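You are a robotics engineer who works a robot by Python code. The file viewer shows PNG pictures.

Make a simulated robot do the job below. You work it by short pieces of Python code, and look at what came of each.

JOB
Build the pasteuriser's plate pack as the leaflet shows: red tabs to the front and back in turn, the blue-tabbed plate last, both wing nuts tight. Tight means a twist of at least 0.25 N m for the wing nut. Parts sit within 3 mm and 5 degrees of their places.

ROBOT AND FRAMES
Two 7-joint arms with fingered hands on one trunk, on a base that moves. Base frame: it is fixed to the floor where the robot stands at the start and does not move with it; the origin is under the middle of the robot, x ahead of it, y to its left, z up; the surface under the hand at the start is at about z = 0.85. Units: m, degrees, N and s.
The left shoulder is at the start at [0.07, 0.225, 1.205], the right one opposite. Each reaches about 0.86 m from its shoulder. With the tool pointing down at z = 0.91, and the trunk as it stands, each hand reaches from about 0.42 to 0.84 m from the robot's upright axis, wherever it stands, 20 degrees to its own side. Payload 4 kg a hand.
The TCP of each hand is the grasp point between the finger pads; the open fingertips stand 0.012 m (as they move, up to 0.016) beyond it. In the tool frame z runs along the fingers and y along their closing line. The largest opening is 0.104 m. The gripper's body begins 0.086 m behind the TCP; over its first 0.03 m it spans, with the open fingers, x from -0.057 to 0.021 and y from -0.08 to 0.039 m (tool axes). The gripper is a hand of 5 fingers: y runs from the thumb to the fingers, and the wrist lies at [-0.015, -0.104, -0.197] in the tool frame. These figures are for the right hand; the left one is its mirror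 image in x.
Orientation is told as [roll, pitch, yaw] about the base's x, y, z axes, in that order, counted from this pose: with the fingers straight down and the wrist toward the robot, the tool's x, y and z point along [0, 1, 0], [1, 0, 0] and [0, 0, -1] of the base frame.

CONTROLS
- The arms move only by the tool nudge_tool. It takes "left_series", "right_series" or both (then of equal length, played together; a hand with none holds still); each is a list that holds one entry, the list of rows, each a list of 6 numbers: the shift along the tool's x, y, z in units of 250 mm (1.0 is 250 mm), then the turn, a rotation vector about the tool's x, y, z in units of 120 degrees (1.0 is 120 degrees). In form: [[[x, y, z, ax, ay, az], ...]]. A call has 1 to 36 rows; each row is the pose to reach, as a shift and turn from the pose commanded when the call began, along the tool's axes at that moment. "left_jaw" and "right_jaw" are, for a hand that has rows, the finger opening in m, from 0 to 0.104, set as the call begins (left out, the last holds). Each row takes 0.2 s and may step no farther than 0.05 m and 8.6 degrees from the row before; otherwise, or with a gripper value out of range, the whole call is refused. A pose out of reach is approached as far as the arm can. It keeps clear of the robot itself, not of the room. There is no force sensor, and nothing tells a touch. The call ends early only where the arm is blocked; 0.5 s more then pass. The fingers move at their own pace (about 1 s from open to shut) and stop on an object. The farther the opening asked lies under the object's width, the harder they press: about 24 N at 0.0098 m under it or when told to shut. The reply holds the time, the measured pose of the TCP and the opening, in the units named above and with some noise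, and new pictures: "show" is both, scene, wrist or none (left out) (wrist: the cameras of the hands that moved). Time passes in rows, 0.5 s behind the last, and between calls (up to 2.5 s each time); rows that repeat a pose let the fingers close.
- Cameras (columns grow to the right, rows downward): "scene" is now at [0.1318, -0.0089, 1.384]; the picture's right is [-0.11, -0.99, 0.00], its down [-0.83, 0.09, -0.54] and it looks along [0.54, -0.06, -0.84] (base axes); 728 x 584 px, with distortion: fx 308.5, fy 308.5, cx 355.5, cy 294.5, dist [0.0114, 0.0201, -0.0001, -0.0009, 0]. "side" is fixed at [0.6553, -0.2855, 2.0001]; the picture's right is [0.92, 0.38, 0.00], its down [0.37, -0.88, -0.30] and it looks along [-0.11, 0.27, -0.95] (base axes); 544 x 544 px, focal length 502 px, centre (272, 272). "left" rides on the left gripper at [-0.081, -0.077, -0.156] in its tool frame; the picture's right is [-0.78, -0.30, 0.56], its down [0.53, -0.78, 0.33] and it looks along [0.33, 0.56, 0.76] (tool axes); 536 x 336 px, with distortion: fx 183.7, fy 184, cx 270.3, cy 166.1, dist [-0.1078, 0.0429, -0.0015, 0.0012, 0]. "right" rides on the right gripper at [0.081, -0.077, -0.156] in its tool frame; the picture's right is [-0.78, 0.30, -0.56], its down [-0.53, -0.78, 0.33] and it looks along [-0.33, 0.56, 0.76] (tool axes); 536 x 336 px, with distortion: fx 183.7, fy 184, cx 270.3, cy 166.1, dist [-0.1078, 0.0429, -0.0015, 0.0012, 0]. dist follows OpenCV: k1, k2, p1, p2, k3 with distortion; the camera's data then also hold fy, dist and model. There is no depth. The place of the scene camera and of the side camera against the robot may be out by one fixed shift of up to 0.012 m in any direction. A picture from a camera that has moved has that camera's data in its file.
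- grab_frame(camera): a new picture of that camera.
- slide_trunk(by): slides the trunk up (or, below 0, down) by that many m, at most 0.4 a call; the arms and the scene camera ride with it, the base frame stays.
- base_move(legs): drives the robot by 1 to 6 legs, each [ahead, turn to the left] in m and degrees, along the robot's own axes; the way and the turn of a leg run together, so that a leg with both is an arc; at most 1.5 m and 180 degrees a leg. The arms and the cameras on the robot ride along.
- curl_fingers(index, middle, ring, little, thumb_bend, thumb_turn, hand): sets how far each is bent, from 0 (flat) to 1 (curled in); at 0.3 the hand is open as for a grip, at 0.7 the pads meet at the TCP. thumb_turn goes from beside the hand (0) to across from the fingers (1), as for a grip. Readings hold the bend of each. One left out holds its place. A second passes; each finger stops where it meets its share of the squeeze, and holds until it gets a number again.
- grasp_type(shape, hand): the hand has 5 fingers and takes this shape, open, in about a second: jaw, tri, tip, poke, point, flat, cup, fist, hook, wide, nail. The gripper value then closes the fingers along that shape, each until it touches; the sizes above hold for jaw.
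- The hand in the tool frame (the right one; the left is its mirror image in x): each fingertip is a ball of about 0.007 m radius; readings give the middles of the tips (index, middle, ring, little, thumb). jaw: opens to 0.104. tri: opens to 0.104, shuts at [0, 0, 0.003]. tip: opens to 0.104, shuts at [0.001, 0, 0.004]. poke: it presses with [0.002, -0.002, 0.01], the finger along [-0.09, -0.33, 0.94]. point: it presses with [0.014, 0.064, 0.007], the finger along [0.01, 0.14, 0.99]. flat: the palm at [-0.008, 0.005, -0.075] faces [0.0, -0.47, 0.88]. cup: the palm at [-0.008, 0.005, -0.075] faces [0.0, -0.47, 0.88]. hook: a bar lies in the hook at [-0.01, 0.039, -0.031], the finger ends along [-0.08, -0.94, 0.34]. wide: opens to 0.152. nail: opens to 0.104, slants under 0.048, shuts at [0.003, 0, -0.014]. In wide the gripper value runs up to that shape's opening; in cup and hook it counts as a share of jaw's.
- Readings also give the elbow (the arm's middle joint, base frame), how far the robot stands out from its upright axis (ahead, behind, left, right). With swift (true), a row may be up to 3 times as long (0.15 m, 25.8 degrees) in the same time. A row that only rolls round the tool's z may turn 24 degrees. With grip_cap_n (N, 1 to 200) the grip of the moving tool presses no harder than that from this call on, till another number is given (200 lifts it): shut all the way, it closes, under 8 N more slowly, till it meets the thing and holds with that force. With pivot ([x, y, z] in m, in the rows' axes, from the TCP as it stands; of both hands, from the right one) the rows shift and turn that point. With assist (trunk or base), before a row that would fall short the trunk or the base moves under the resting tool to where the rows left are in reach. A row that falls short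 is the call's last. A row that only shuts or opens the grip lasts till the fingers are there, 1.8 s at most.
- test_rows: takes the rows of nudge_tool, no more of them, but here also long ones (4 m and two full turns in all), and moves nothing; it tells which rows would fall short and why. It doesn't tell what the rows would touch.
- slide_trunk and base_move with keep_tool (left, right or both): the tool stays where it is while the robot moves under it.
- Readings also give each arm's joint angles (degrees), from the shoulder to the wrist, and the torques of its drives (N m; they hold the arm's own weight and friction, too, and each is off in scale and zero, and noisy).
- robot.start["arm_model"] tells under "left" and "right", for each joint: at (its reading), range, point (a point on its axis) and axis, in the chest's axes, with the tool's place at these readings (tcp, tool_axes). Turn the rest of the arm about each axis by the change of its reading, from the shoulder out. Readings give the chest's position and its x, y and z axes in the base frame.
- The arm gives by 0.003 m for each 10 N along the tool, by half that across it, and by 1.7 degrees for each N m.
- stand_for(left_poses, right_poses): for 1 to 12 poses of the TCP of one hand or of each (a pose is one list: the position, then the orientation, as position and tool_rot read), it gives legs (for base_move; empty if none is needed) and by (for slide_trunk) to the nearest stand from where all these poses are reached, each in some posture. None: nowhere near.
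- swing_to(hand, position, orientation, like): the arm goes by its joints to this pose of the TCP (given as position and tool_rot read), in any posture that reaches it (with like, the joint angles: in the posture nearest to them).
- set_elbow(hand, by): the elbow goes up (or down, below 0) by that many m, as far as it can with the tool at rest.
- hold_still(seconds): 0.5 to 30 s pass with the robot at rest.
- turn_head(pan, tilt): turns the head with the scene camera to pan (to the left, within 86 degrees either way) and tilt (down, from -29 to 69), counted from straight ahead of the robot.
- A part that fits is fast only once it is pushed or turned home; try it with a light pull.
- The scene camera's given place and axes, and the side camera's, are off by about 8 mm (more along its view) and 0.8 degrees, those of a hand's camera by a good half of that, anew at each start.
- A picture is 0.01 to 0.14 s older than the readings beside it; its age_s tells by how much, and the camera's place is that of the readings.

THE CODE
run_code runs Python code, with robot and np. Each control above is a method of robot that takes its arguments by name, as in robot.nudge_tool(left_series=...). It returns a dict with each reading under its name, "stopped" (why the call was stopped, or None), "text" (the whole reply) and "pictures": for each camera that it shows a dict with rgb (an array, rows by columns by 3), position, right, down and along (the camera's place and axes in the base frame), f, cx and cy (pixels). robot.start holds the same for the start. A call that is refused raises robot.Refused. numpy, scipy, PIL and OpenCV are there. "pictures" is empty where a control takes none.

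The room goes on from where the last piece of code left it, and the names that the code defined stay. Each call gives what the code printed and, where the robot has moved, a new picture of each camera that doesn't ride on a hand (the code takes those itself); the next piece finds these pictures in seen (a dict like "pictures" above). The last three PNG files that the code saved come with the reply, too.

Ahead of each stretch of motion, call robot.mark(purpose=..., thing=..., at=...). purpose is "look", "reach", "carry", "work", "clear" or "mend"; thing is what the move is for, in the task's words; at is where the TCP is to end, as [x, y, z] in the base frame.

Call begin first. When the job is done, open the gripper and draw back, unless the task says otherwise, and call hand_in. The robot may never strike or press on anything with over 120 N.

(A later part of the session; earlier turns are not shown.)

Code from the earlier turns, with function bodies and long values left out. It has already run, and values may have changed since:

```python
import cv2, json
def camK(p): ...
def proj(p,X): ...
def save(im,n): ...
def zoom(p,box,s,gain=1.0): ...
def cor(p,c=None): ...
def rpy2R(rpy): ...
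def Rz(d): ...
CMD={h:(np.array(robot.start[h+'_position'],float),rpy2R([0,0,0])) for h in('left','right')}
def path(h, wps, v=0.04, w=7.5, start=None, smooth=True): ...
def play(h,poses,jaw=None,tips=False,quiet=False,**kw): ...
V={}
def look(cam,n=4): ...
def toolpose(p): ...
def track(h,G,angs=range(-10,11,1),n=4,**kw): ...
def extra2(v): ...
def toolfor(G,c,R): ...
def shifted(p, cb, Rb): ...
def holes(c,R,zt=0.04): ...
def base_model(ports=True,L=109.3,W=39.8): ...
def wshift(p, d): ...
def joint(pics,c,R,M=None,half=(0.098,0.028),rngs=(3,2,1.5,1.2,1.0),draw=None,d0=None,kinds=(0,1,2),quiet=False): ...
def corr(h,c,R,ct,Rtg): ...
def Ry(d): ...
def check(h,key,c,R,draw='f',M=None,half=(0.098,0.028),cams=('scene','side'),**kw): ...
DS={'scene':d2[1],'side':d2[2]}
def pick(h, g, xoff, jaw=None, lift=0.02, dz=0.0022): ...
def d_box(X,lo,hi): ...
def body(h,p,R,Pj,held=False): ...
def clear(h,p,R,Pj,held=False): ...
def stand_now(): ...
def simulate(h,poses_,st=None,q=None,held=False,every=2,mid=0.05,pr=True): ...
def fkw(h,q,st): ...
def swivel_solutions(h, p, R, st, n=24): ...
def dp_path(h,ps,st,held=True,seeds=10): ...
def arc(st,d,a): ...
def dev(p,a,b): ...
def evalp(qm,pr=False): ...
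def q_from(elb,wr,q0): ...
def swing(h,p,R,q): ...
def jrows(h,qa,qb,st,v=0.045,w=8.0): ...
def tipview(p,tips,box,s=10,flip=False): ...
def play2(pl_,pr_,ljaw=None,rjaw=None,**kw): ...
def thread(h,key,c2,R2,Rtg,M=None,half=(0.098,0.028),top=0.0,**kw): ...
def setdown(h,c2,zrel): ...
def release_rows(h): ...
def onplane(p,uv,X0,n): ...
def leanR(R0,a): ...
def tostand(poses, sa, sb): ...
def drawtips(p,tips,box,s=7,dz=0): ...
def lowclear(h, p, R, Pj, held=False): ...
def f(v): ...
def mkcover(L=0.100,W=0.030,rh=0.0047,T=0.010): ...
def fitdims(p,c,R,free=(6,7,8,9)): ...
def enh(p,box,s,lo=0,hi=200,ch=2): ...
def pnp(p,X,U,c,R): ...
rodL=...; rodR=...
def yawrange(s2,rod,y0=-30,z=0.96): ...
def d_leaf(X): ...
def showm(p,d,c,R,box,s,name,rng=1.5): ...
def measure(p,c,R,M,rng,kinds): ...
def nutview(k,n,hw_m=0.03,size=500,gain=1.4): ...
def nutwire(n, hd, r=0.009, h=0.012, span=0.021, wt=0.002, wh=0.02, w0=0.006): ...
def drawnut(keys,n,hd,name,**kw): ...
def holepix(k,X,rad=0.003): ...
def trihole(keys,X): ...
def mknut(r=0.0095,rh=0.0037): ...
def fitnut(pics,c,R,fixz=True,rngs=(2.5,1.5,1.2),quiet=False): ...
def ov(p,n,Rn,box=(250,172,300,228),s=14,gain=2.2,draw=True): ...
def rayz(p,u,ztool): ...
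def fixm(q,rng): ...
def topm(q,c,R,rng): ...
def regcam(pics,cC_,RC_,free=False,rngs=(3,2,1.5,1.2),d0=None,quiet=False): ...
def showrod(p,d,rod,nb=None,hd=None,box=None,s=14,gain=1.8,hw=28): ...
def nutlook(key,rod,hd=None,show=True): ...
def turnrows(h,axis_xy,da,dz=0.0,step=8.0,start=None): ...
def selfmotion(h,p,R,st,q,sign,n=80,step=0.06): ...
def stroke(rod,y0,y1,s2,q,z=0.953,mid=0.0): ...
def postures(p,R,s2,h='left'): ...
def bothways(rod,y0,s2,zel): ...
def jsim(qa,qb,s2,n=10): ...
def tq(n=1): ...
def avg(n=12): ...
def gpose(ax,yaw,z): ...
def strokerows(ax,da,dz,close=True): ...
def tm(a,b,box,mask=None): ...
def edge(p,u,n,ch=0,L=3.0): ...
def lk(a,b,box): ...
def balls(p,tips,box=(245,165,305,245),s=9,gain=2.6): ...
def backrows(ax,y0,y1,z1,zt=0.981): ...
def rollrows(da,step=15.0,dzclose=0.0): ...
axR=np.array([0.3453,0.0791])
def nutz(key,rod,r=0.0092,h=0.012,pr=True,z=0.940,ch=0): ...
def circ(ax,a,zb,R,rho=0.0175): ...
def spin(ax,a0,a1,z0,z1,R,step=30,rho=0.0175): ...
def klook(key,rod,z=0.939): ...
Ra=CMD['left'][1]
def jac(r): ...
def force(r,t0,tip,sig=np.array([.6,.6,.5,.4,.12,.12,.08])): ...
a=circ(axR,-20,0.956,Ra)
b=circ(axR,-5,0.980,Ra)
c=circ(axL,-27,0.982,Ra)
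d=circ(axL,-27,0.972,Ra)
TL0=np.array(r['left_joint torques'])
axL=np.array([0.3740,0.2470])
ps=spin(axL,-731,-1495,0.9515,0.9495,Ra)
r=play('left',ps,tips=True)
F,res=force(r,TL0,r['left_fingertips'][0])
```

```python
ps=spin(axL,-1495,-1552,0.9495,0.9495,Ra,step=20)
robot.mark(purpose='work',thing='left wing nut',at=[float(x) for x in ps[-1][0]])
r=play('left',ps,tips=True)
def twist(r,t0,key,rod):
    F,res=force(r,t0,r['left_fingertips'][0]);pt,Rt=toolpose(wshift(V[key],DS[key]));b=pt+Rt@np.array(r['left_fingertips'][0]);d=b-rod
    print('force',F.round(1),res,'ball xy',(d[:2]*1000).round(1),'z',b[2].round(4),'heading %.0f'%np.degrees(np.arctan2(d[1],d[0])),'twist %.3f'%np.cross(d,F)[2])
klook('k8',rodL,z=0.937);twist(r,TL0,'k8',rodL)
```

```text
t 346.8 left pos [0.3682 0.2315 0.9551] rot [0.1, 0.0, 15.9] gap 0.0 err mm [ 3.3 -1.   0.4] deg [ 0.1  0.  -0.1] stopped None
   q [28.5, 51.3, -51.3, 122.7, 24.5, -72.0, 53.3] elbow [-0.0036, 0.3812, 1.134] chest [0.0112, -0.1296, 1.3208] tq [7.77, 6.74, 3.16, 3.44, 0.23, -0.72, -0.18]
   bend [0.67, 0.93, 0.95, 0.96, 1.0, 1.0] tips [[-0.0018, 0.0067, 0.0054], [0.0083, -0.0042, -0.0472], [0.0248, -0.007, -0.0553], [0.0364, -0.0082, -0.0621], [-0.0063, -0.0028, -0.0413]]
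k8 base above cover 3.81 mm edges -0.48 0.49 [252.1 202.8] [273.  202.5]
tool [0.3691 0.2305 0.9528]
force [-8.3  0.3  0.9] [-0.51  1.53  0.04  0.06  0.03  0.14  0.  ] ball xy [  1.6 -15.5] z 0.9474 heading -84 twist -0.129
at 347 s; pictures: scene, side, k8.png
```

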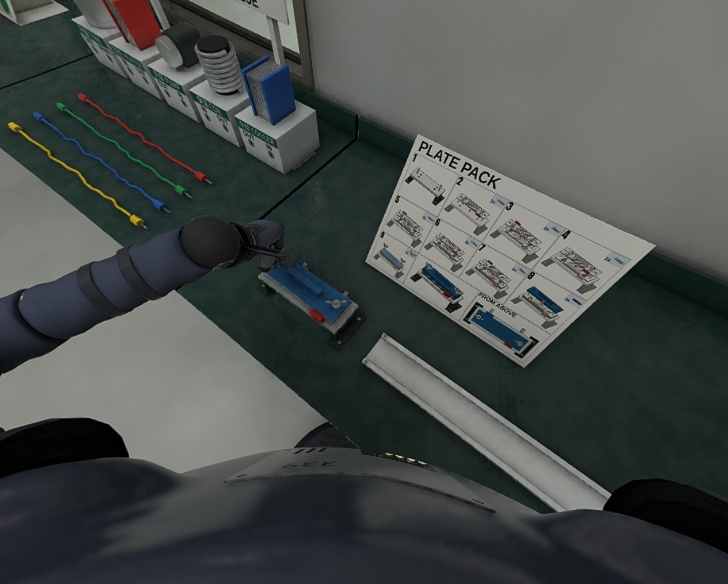

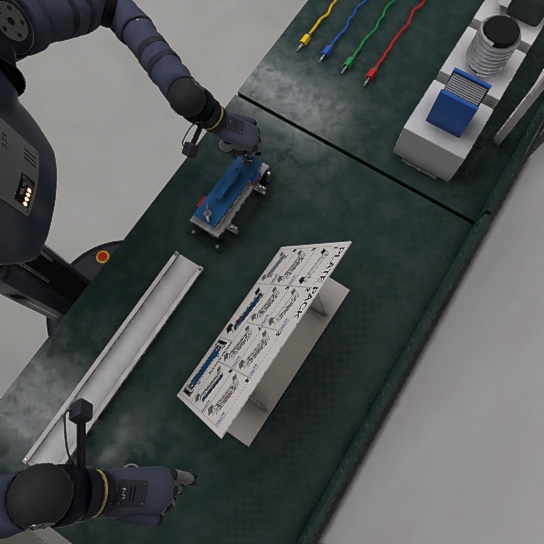

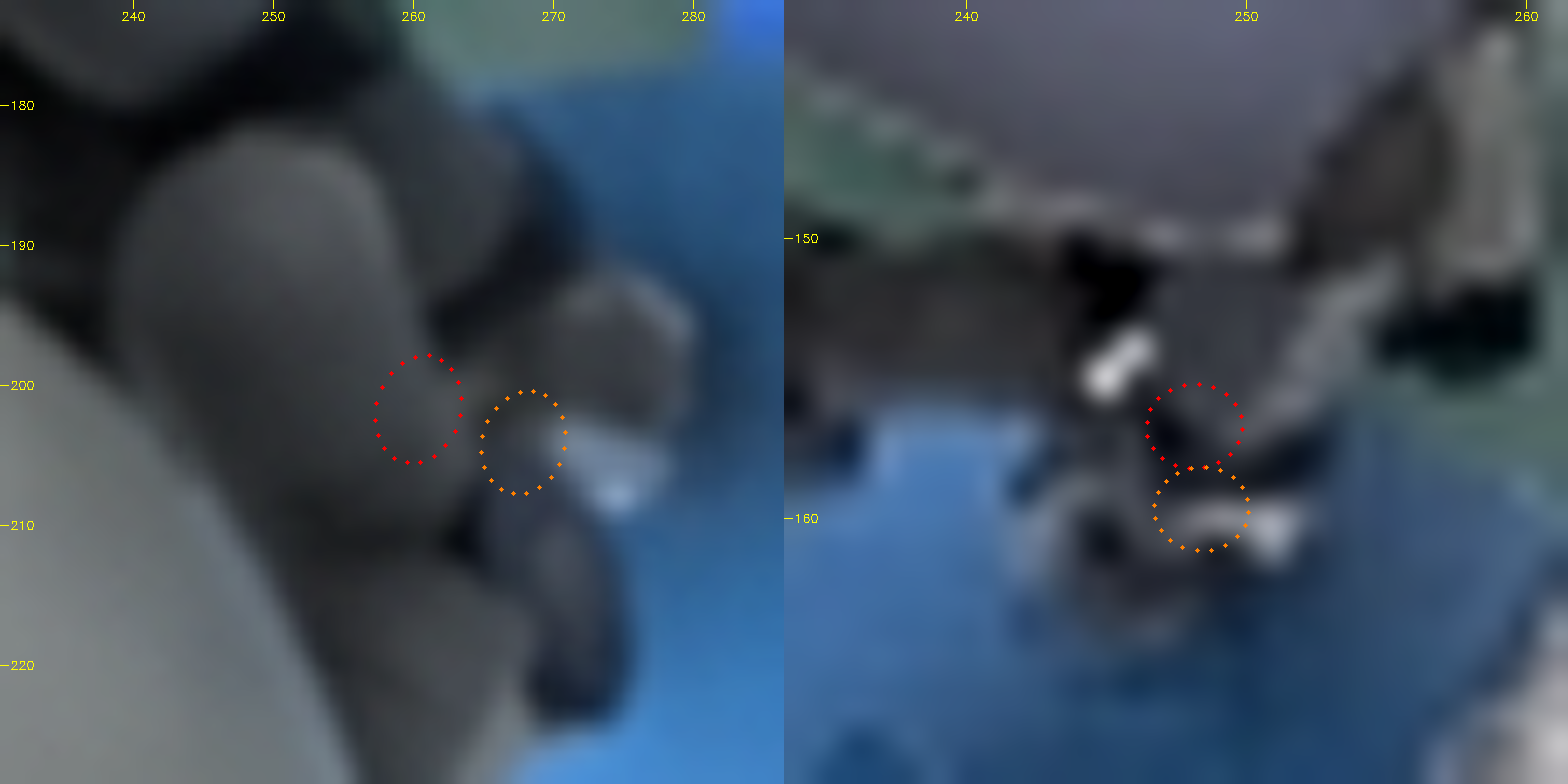

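```python
def pushwing(phi,dn,dr=0.0,dz=0.0,n=2):
    u=np.array([np.cos(np.radians(phi)),np.sin(np.radians(phi)),0]);nn=np.array([u[1],-u[0],0]);p0,R_=CMD['left'];p1=p0+dn*nn+dr*u+[0,0,dz]
    return [(p0+(p1-p0)*i/n,R_) for i in range(1,n+1)]
ps=pushwing(-107,0.005,0.001,0.0005)
robot.mark(purpose='work',thing='left wing nut',at=[float(x) for x in ps[-1][0]])
r=play('left',ps,tips=True,grip_cap_n=200)
klook('k9',rodL,z=0.937);twist(r,TL0,'k9',rodL)
```

```text
t 347.7 left pos [0.3583 0.2323 0.956 ] rot [0.1, 0.2, 16.1] gap 0.0 err mm [-1.5 -0.7  0.8] deg [0.  0.2 0.1] stopped None
   q [27.7, 52.4, -51.1, 123.9, 24.6, -72.0, 53.8] elbow [-0.0091, 0.3792, 1.1368] chest [0.0079, -0.1297, 1.3193] tq [10.41, 5.13, 5.17, 3.27, -0.54, 0.37, -0.08]
   bend [0.74, 0.93, 0.95, 0.96, 1.0, 1.0] tips [[-0.0039, -0.0077, 0.0003], [0.0083, -0.0042, -0.0472], [0.0248, -0.007, -0.0553], [0.0364, -0.0082, -0.0621], [-0.0063, -0.0028, -0.0413]]
k9 base above cover 7.16 mm edges 0.16 -0.31 [250.8 193. ] [271.6 192.7]
tool [0.3595 0.232  0.9524]
force [-1.5  0.4  1.4] [-0.39  1.15  0.26 -0.06  0.06  0.12 -0.04] ball xy [-21.2 -20.1] z 0.9521 heading -137 twist -0.040
at 348 s; pictures: scene, side, k9.png
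```

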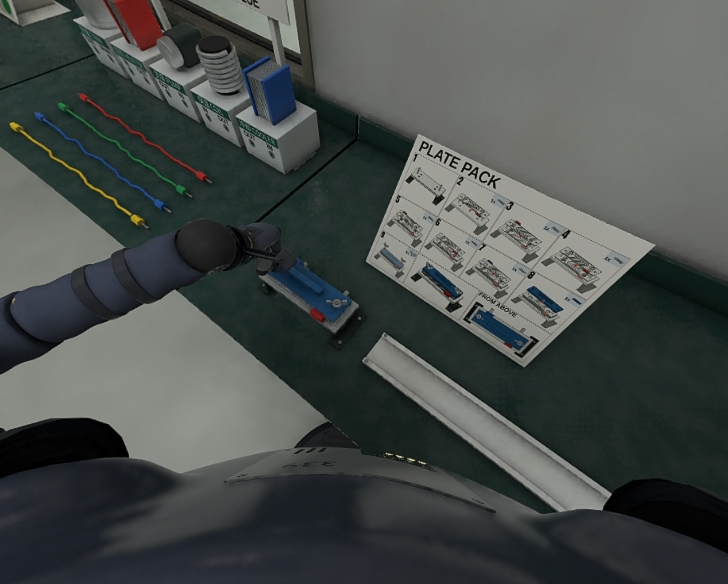

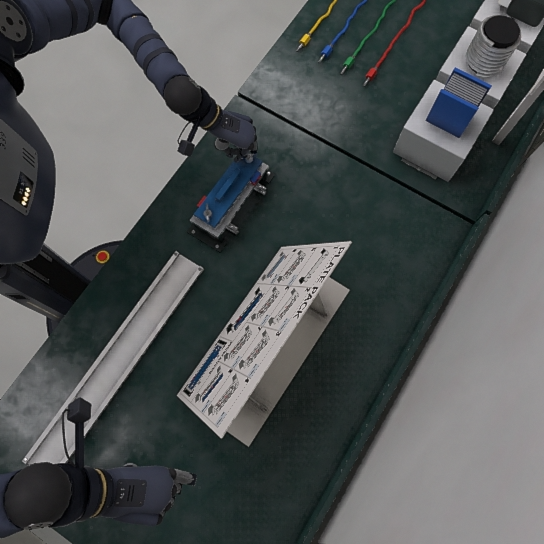

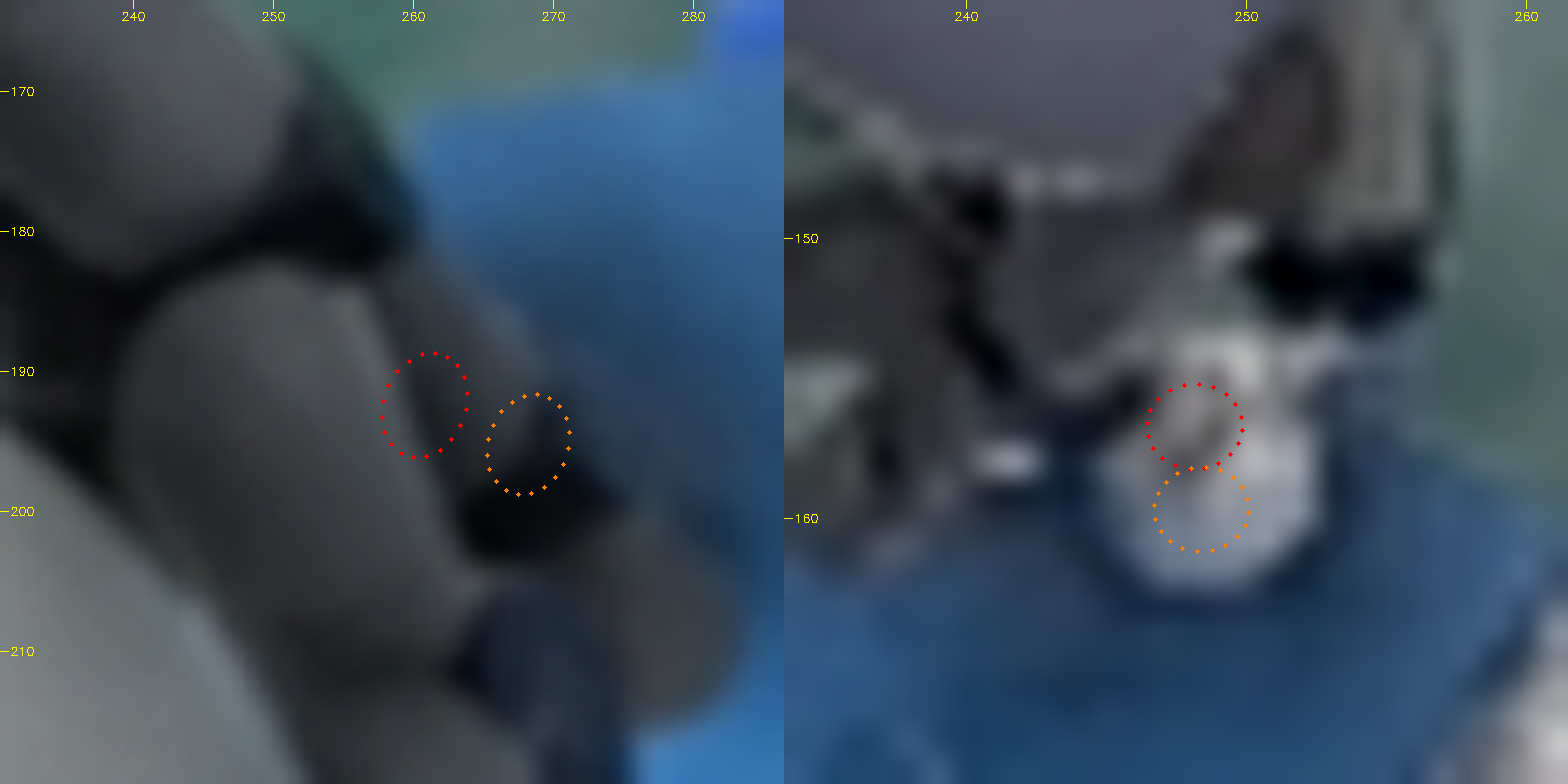

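```python
p0,R_=CMD['left']
R1=rpy2R([0,0,-36]);pe=np.r_[axL+0.019*np.array([np.cos(np.radians(-92)),np.sin(np.radians(-92))]),0.981]
ps=[(p0+[-0.001,-0.001,0.013],R_)]+path('left',[(p0+[0,0,0.026],[0,0,8]),(pe,R1)],start=(p0+[-0.001,-0.001,0.013],R_),w=8)
robot.mark(purpose='reach',thing='left wing nut',at=[float(pe[0]),float(pe[1]),0.955])
r=play('left',ps,tips=True)
klook('k10',rodL,z=0.937)
save(zoom(V['k10'],(200,120,360,280),6,1.6),'z.png')
```

```text
t 349.7 left pos [0.3748 0.2281 0.981 ] rot [0.0, 0.0, -36.0] gap 0.0 err mm [1.5 0.1 0. ] deg [ 0.  0. -0.] stopped None
   q [41.1, 57.6, -55.1, 111.1, 74.1, -54.6, -16.1] elbow [0.008, 0.4039, 1.1856] chest [0.0083, -0.1307, 1.3203] tq [12.15, 4.56, 5.76, 1.97, 0.21, 0.73, 0.01]
   bend [0.71, 0.93, 0.95, 0.96, 1.0, 1.0] tips [[-0.0018, -0.0016, 0.0032], [0.0083, -0.0042, -0.0472], [0.0248, -0.007, -0.0553], [0.0364, -0.0082, -0.0621], [-0.0063, -0.0028, -0.0413]]
k10 base above cover 5.93 mm edges -0.86 0.89 [269.3 223.5] [289.5 223.8]
tool [0.3752 0.2277 0.9775]
at 350 s; pictures: scene, side, k10.png, z.png
```

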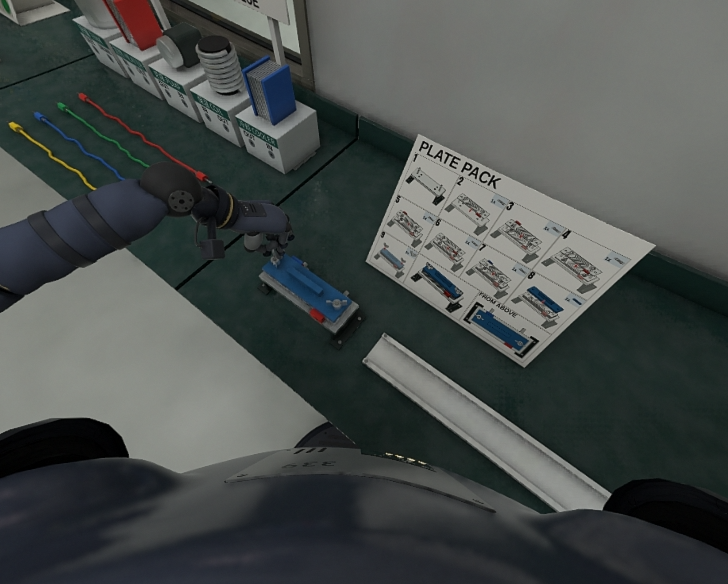

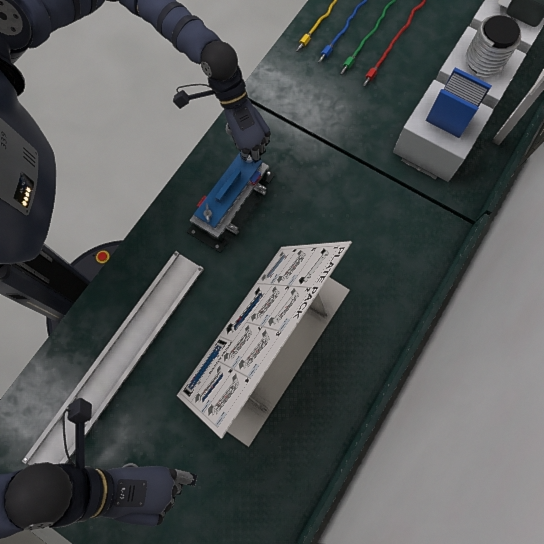

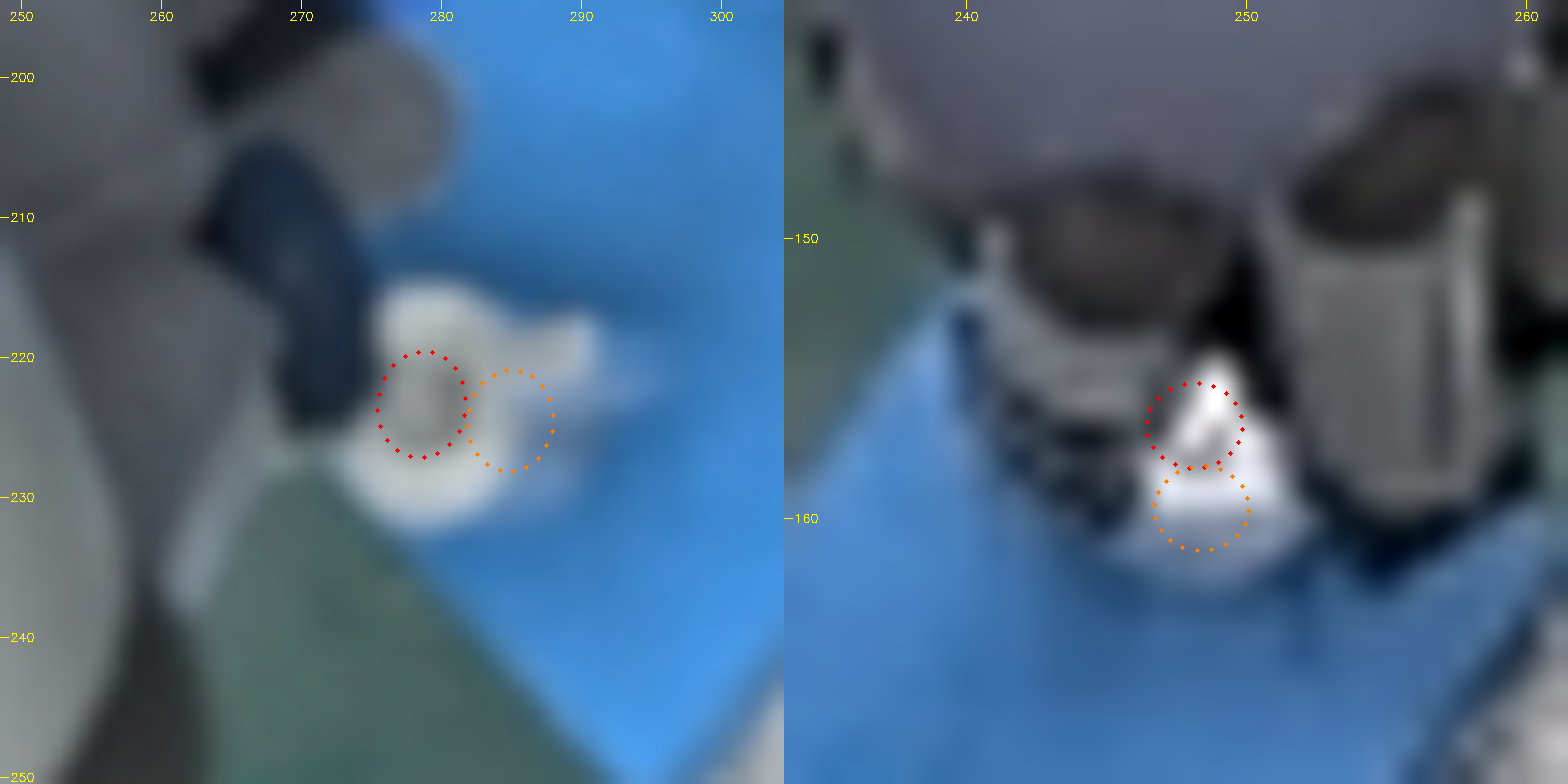

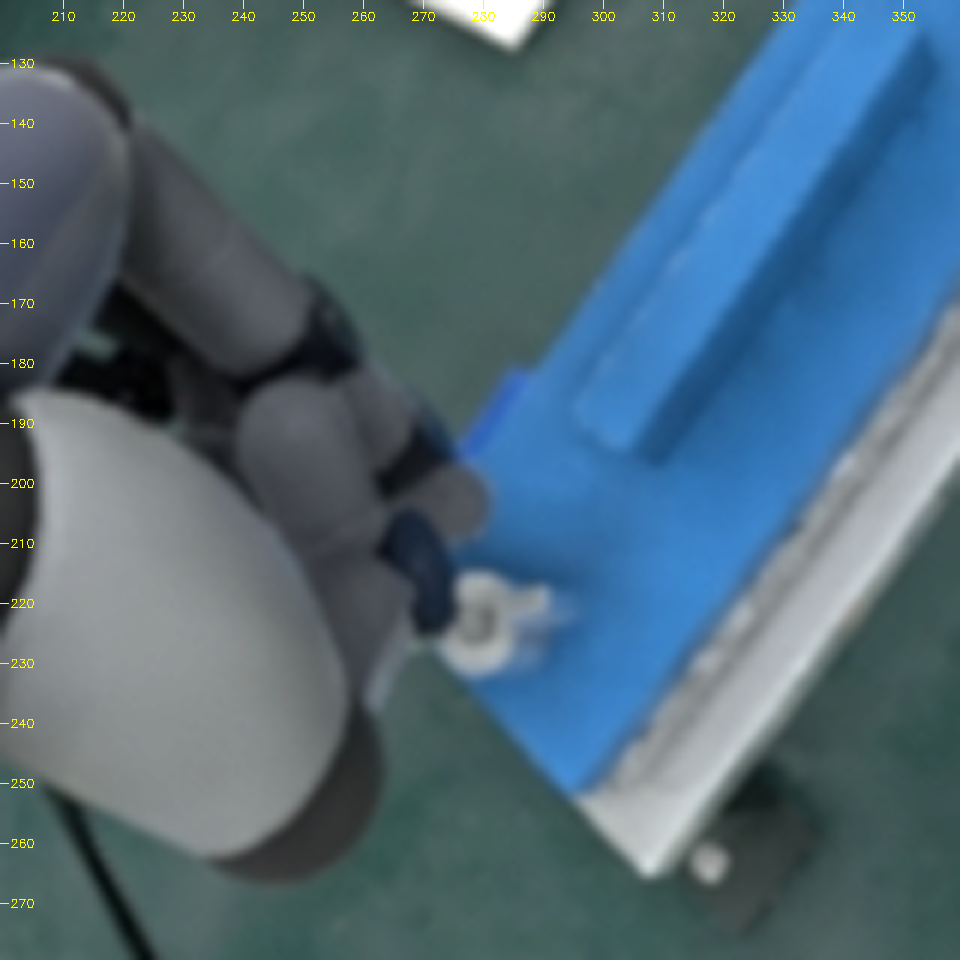

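```python
def bp(p,u,z):
    K,d,R,c=camK(p);x=cv2.undistortPoints(np.array([[u]],float),K,np.array(d))[0,0];v=R.T@np.r_[x,1];return c+v*(z-c[2])/v[2]
def wingfit(key,rod,hd,zb=0.9365,s=12,hw=26,gain=1.8):
    p=V[key];q=cor(wshift(p,DS[key] if key in DS else DS[p['name']]));u0=proj(q,np.r_[rod[:2],0.947][None])[0].astype(int);box=(u0[0]-hw,u0[1]-hw,u0[0]+hw,u0[1]+hw)
    im=zoom(p,box,s,gain);W=np.array([[0.009,0.012],[0.017,0.0215],[0.0215,0.0145],[0.009,0.004]])
    for sg in(-1,1):
        X=np.r_[rod[:2],zb]+np.array([[sg*a,0,b] for a,b in W])@Rz(hd).T
        cv2.polylines(im,[((proj(q,X)-box[:2]+.5)*s).astype(np.int32)],True,(255,0,255),1)
    t=np.linspace(0,2*np.pi,24,endpoint=False);cv2.polylines(im,[((proj(q,np.r_[rod[:2],zb+0.012]+0.0092*np.c_[np.cos(t),np.sin(t),0*t])-box[:2]+.5)*s).astype(np.int32)],True,(0,255,0),1)
    return im
q=cor(wshift(V['k10'],DS['k10']));X=bp(q,(289.5,218.3),0.9575)-rodL;print(X,np.degrees(np.arctan2(X[1],X[0])))
V['s10']=look('side',10);V['c10']=look('scene',10)
save(np.vstack([np.hstack([wingfit('n2n',rodR,-42,0.9405),wingfit('k10',rodL,-146)]),np.hstack([wingfit('s10',rodR,-48,s=24,hw=13),wingfit('k9s',rodL,-146,s=24,hw=13)])]),'z.png')
```

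```text
[-0.01376785 -0.0125704   0.0505    ] -137.60313077824554
at 350 s; pictures: z.png
```

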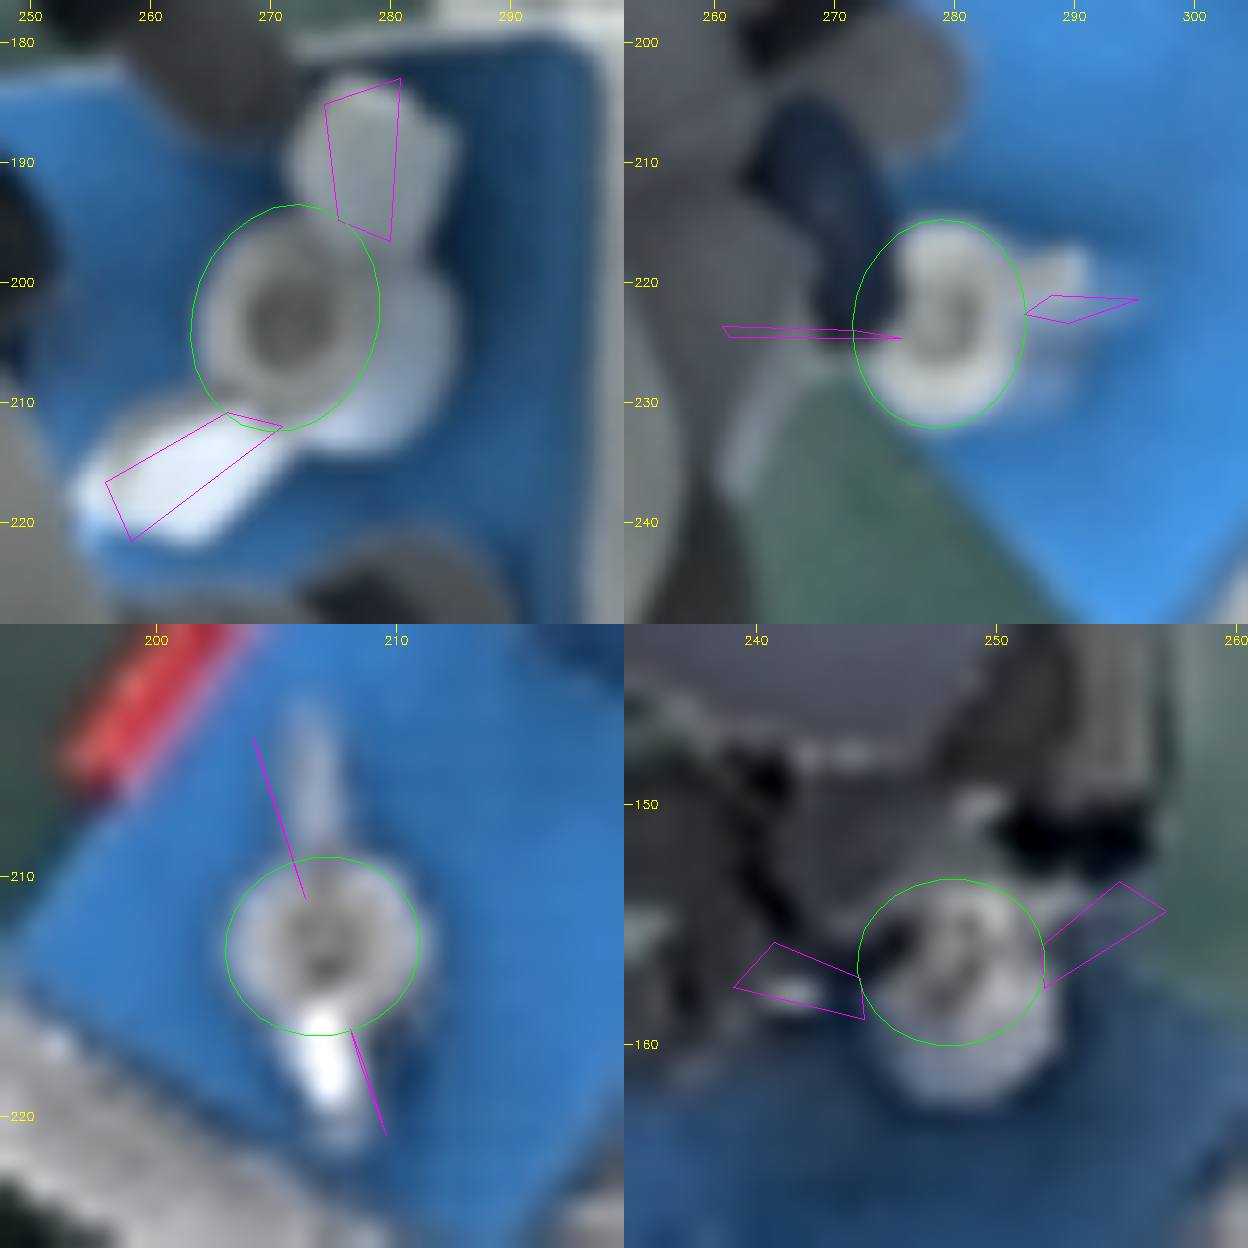

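```python
tipP=np.array([-0.002,-0.001,0.003])
def wingpose(ax,phi,push,zb=0.9495,rad=0.015,dyaw=0.0,off=0.0025):
    u=np.array([np.cos(np.radians(phi)),np.sin(np.radians(phi)),0]);nn=np.array([u[1],-u[0],0]);R=rpy2R([0,0,phi+90+dyaw])
    b=np.r_[ax[:2],zb+off]+rad*u+(push-0.009)*nn;return (b-R@tipP,R)
axL=np.array([0.3735,0.2468])
a=wingpose(axL,-138,-0.005,zb=0.966,rad=0.0155,dyaw=5);b=wingpose(axL,-138,-0.004,zb=0.955,rad=0.0155);c=wingpose(axL,-138,-0.003,rad=0.0155)
robot.mark(purpose='reach',thing='left wing nut',at=[float(x) for x in c[0]])
r=play('left',[a,b,c],tips=True);TL1=np.array(r['left_joint torques'])
klook('k11',rodL,z=0.937);twist(r,TL1,'k11',rodL)
```

```text
t 350.6 left pos [0.3726 0.2273 0.9545] rot [-0.3, 0.0, -48.2] gap 0.0 err mm [ 0.4 -0.8 -0.5] deg [-0.2  0.2 -0.2] stopped None
   q [41.0, 54.9, -56.4, 104.2, 83.6, -56.3, -35.8] elbow [0.0208, 0.4002, 1.1741] chest [0.0078, -0.1308, 1.3203] tq [12.01, 4.71, 5.84, 2.4, 0.26, 0.77, -0.02]
   bend [0.71, 0.93, 0.95, 0.96, 1.0, 1.0] tips [[-0.0018, -0.0016, 0.0032], [0.0083, -0.0042, -0.0472], [0.0248, -0.007, -0.0553], [0.0364, -0.0082, -0.0621], [-0.0063, -0.0028, -0.0413]]
k11 base above cover 1.52 mm edges -0.92 0.96 [257.9 224. ] [280. 224.]
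tool [0.3728 0.2262 0.952 ]
force [0. 0. 0.] [0. 0. 0. 0. 0. 0. 0.] ball xy [ -4. -20.] z 0.9488 heading -101 twist 0.000
at 351 s; pictures: scene, side, k11.png
```

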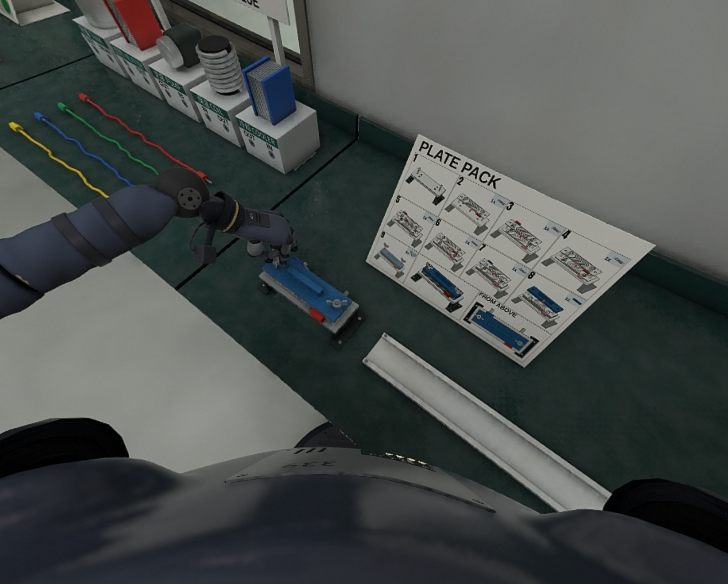

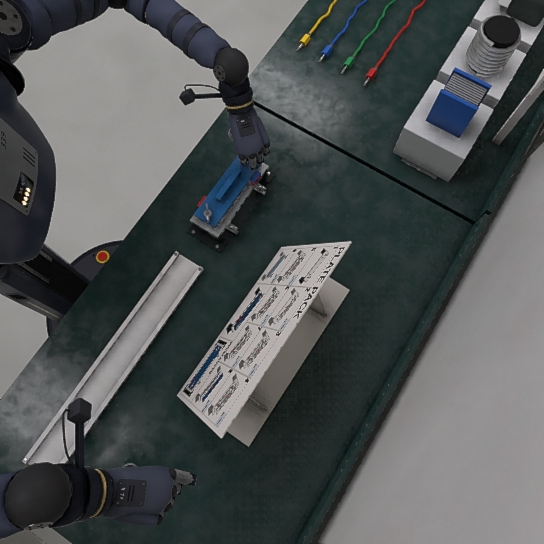

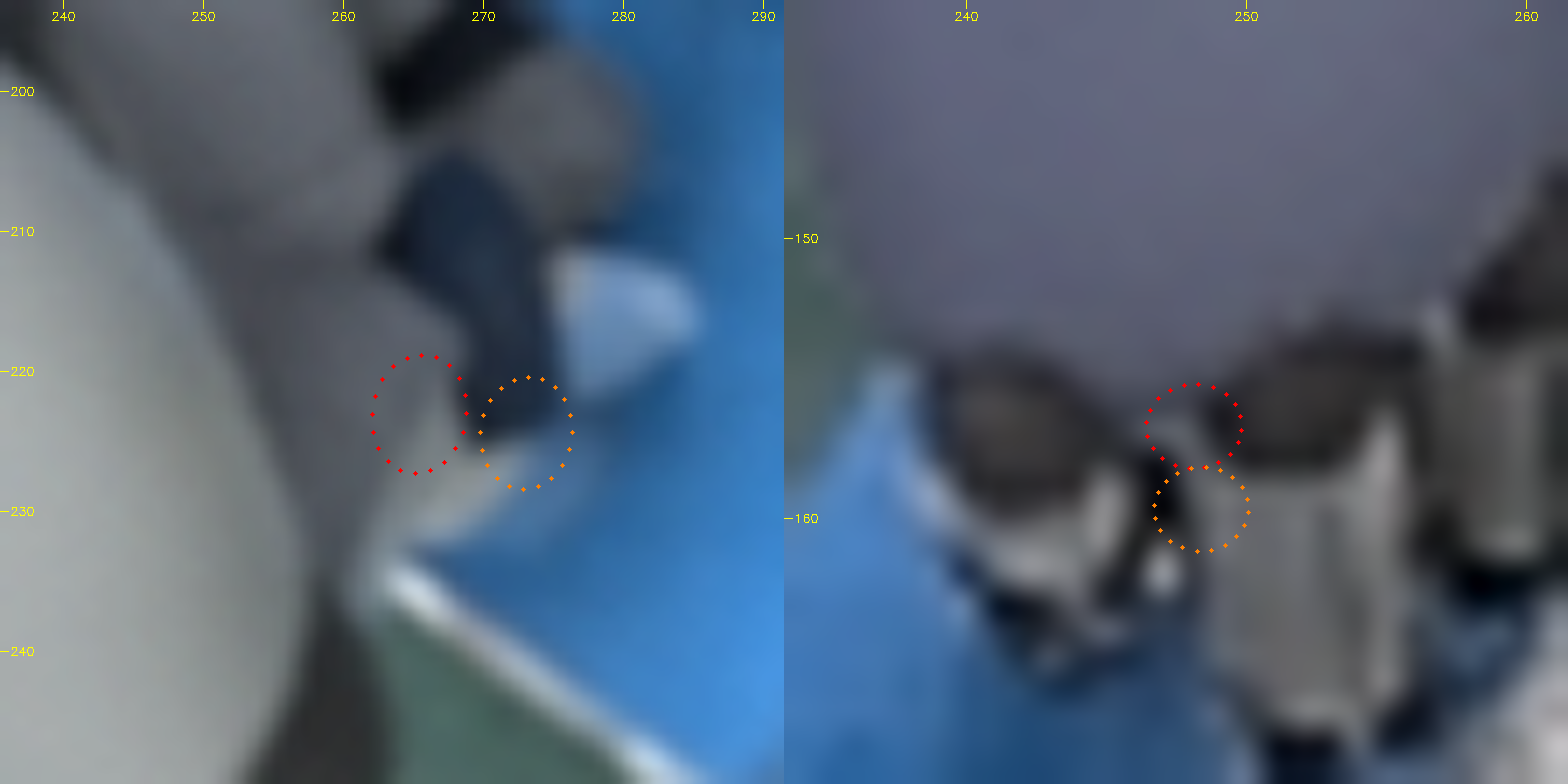

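```python
ps=[wingpose(axL,-138,0.001,rad=0.0142),wingpose(axL,-139,0.004,rad=0.0138),wingpose(axL,-142,0.0065,rad=0.0138)]
robot.mark(purpose='work',thing='left wing nut',at=[float(x) for x in ps[-1][0]])
r=play('left',ps,tips=True)
klook('k12',rodL,z=0.937);twist(r,TL1,'k12',rodL)
save(np.hstack([wingfit('k11',rodL,-138),wingfit('k12',rodL,-142)]),'z.png')
```

```text
t 351.7 left pos [0.3668 0.2344 0.9558] rot [-0.2, -0.1, -52.2] gap 0.0 err mm [ 0.4 -2.4  0.8] deg [-0.2  0.1 -0.2] stopped None
   q [41.0, 55.5, -55.8, 102.7, 87.7, -58.0, -42.6] elbow [0.0151, 0.4001, 1.1767] chest [0.0084, -0.131, 1.3202] tq [11.99, 7.33, 5.63, 0.86, -0.02, 0.14, -0.19]
   bend [0.7, 0.93, 0.95, 0.96, 1.0, 1.0] tips [[-0.0022, 0.0019, 0.0046], [0.0083, -0.0042, -0.0472], [0.0248, -0.007, -0.0553], [0.0364, -0.0082, -0.0621], [-0.0063, -0.0028, -0.0413]]
k12 base above cover 1.02 mm edges -0.3 0.29 [258.1 216. ] [279.7 215.9]
tool [0.3681 0.2338 0.9527]
force [-2.8  3.5  0.8] [ 0.13  0.33 -0.22 -0.6   0.17  0.02 -0.12] ball xy [ -6.9 -15.3] z 0.9481 heading -114 twist -0.067
at 352 s; pictures: scene, side, k12.png, z.png
```

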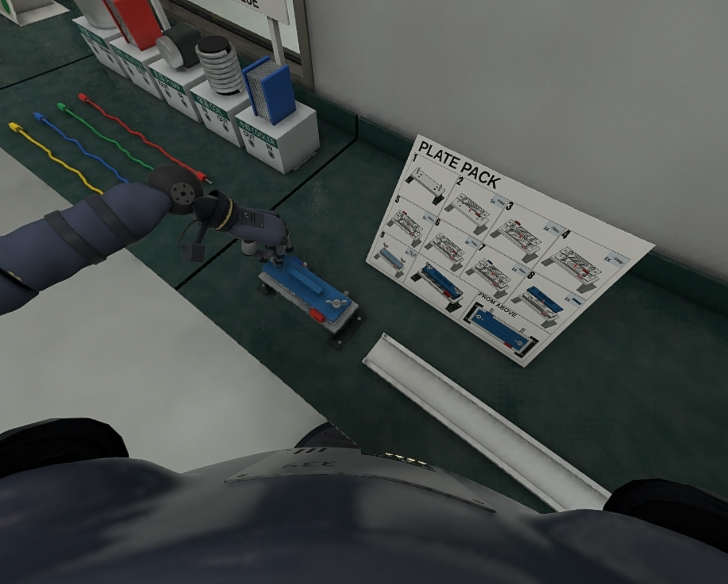

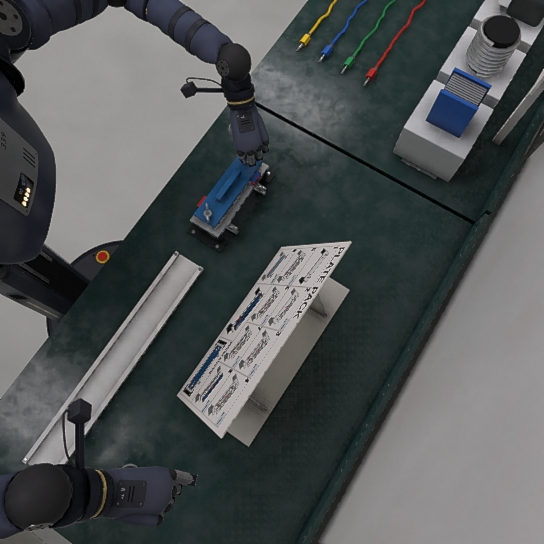

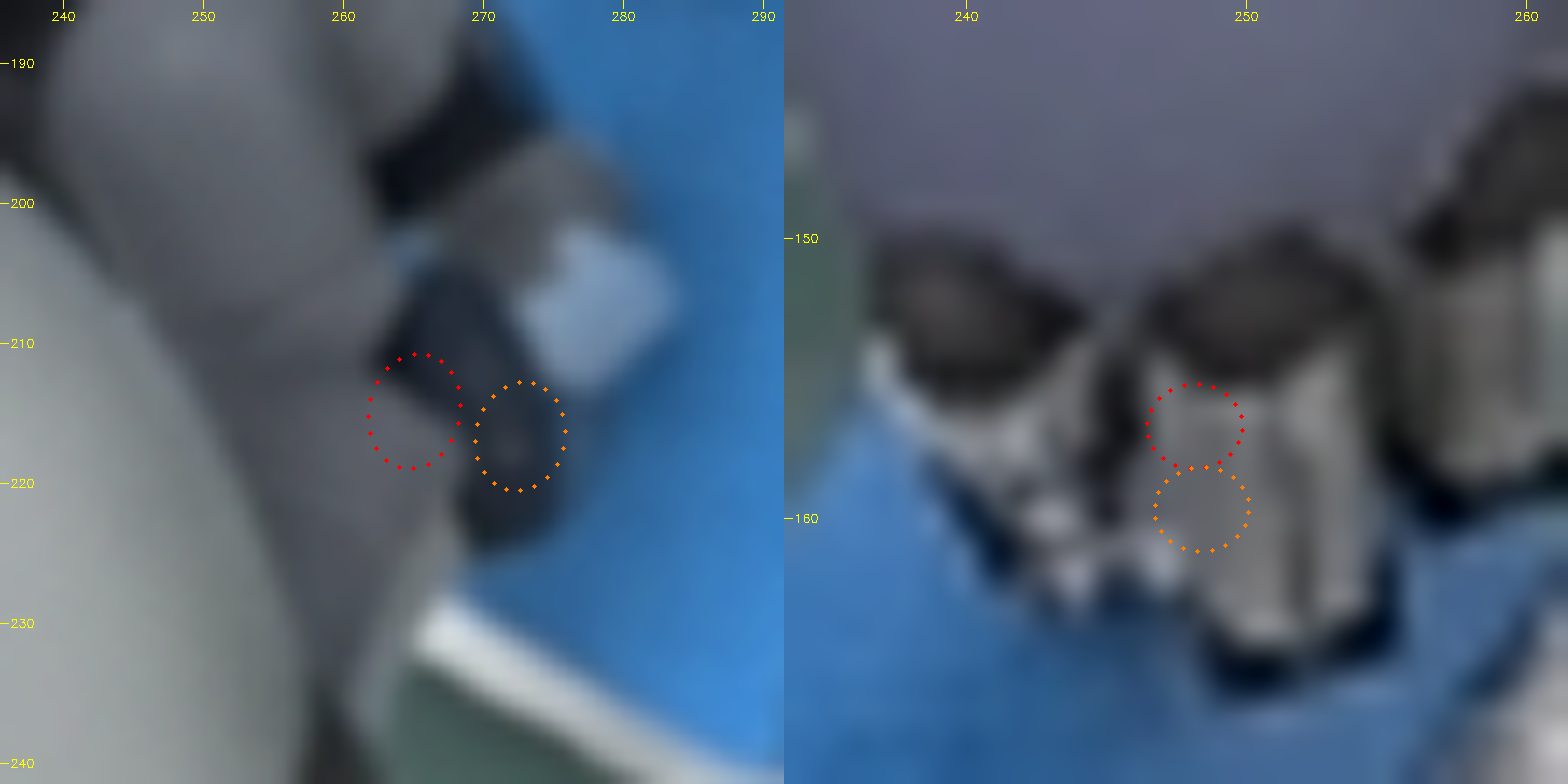

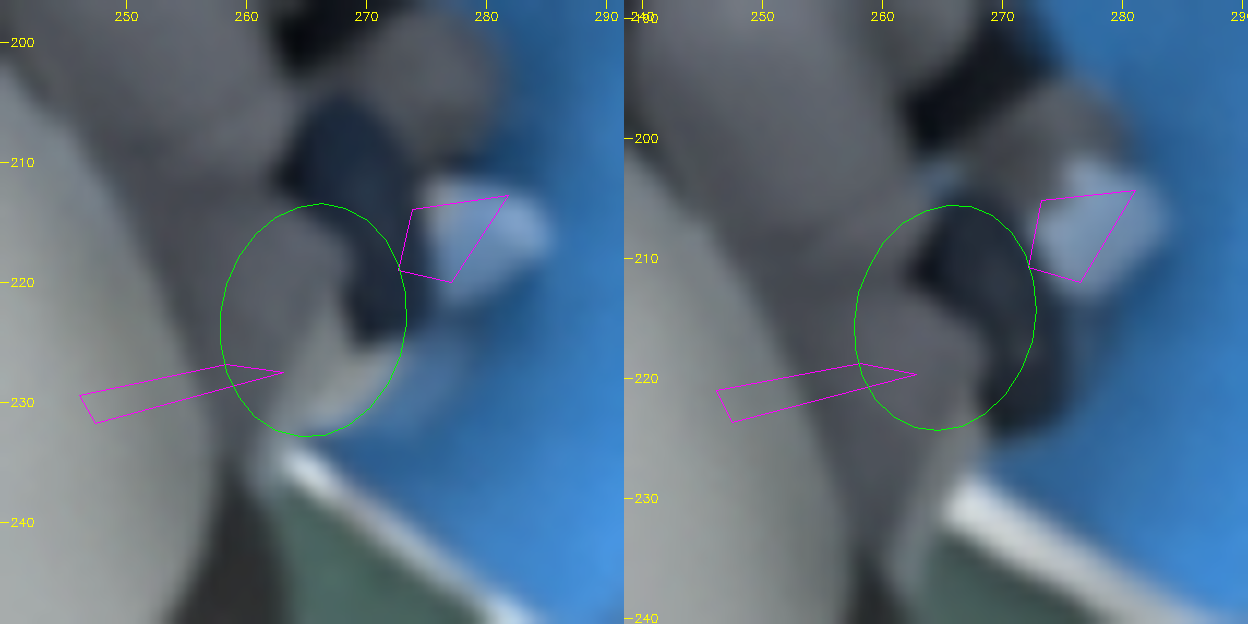

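```python
ps=[wingpose(axL,-142,0.009,rad=0.0136),wingpose(axL,-143,0.0115,rad=0.0134)]
robot.mark(purpose='work',thing='left wing nut',at=[float(x) for x in ps[-1][0]])
r=play('left',ps,tips=True)
klook('k13',rodL,z=0.937);twist(r,TL1,'k13',rodL)
save(np.hstack([wingfit('k12',rodL,-138),wingfit('k13',rodL,-138)]),'k13.png')
```

```text
t 352.5 left pos [0.3655 0.2378 0.9562] rot [0.0, -0.2, -53.1] gap 0.0 err mm [ 2.  -3.3  1.2] deg [-0.2 -0.1 -0.1] stopped None
   q [40.9, 56.0, -55.5, 102.5, 88.7, -58.5, -44.4] elbow [0.0121, 0.4011, 1.1771] chest [0.0084, -0.1314, 1.3202] tq [11.77, 7.86, 5.01, 0.3, -0.48, -0.27, -0.16]
   bend [0.67, 0.93, 0.95, 0.96, 1.0, 1.0] tips [[-0.0017, 0.0066, 0.0052], [0.0083, -0.0042, -0.0472], [0.0248, -0.007, -0.0553], [0.0364, -0.0082, -0.0621], [-0.0063, -0.0028, -0.0413]]
k13 base above cover -0.96 mm edges -0.53 0.44 [258.6 213. ] [279.7 212.9]
tool [0.3653 0.2369 0.9535]
force [-3.9  5.1 -0.6] [ 0.59 -0.18 -0.32 -0.42  0.07 -0.02 -0.05] ball xy [ -6.5 -15.6] z 0.9484 heading -113 twist -0.094
at 352 s; pictures: scene, side, k13.png
```

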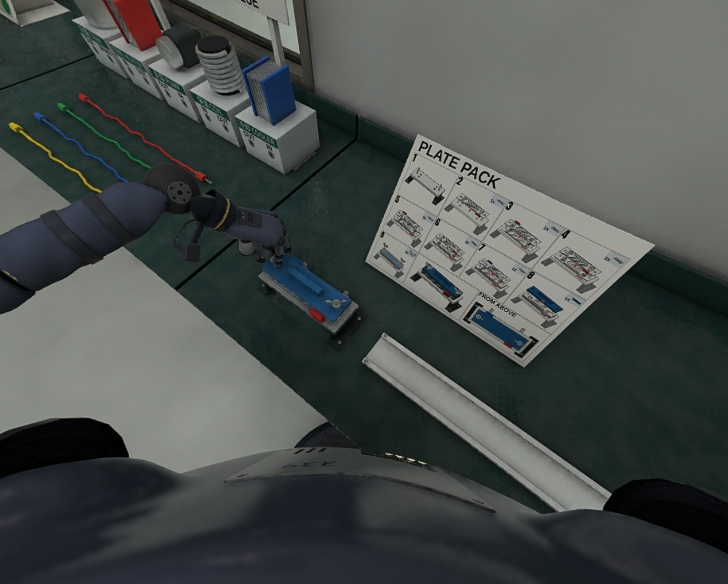

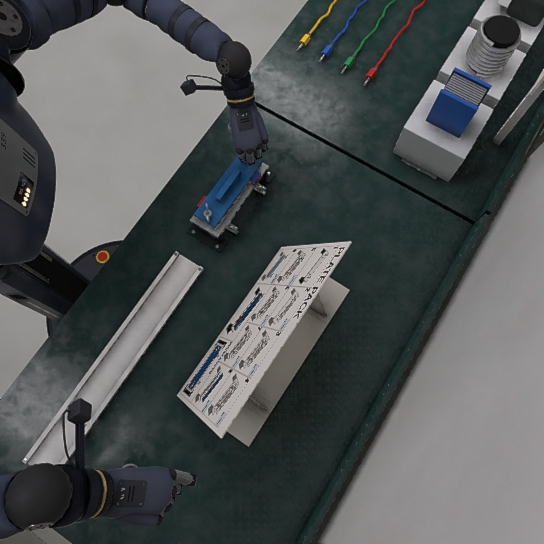

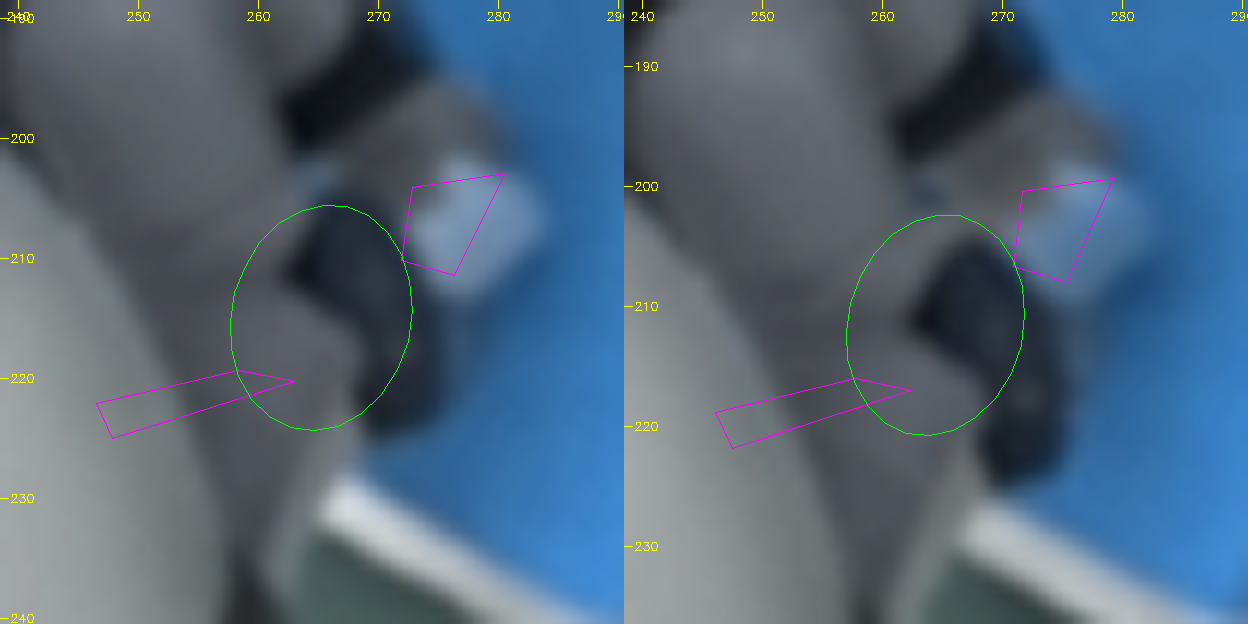

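```python
ps=[wingpose(axL,-143,0.015,rad=0.0132,zb=0.950),wingpose(axL,-144,0.0185,rad=0.013,zb=0.9503)]
robot.mark(purpose='work',thing='left wing nut',at=[float(x) for x in ps[-1][0]])
r=play('left',ps,tips=True)
klook('k14',rodL,z=0.937);twist(r,TL1,'k14',rodL)
save(np.hstack([wingfit('k13',rodL,-138),wingfit('k14',rodL,-138)]),'k14.png')
```

```text
t 353.4 left pos [0.363  0.2402 0.9579] rot [-0.2, -0.6, -54.4] gap 0.0 err mm [ 3.4 -7.   2.1] deg [-0.6 -0.2 -0.4] stopped None
   q [40.7, 56.5, -55.0, 101.9, 90.7, -59.1, -47.2] elbow [0.0087, 0.4027, 1.1804] chest [0.0098, -0.1336, 1.3185] tq [11.49, 11.09, 6.52, -1.48, -1.08, -0.58, -0.28]
   bend [0.64, 0.93, 0.95, 0.96, 1.0, 1.0] tips [[-0.0019, 0.0091, 0.0055], [0.0083, -0.0042, -0.0472], [0.0248, -0.007, -0.0553], [0.0364, -0.0082, -0.0621], [-0.0063, -0.0028, -0.0413]]
k14 base above cover 3.32 mm edges -1.34 1.06 [255.7 209.5] [276.9 209.4]
tool [0.3629 0.2399 0.9543]
force [-5.8 10.   1.3] [-0.52  0.23  0.28 -0.87  0.19  0.03 -0.08] ball xy [ -7.8 -14.8] z 0.9489 heading -118 twist -0.163
at 353 s; pictures: scene, side, k14.png
```

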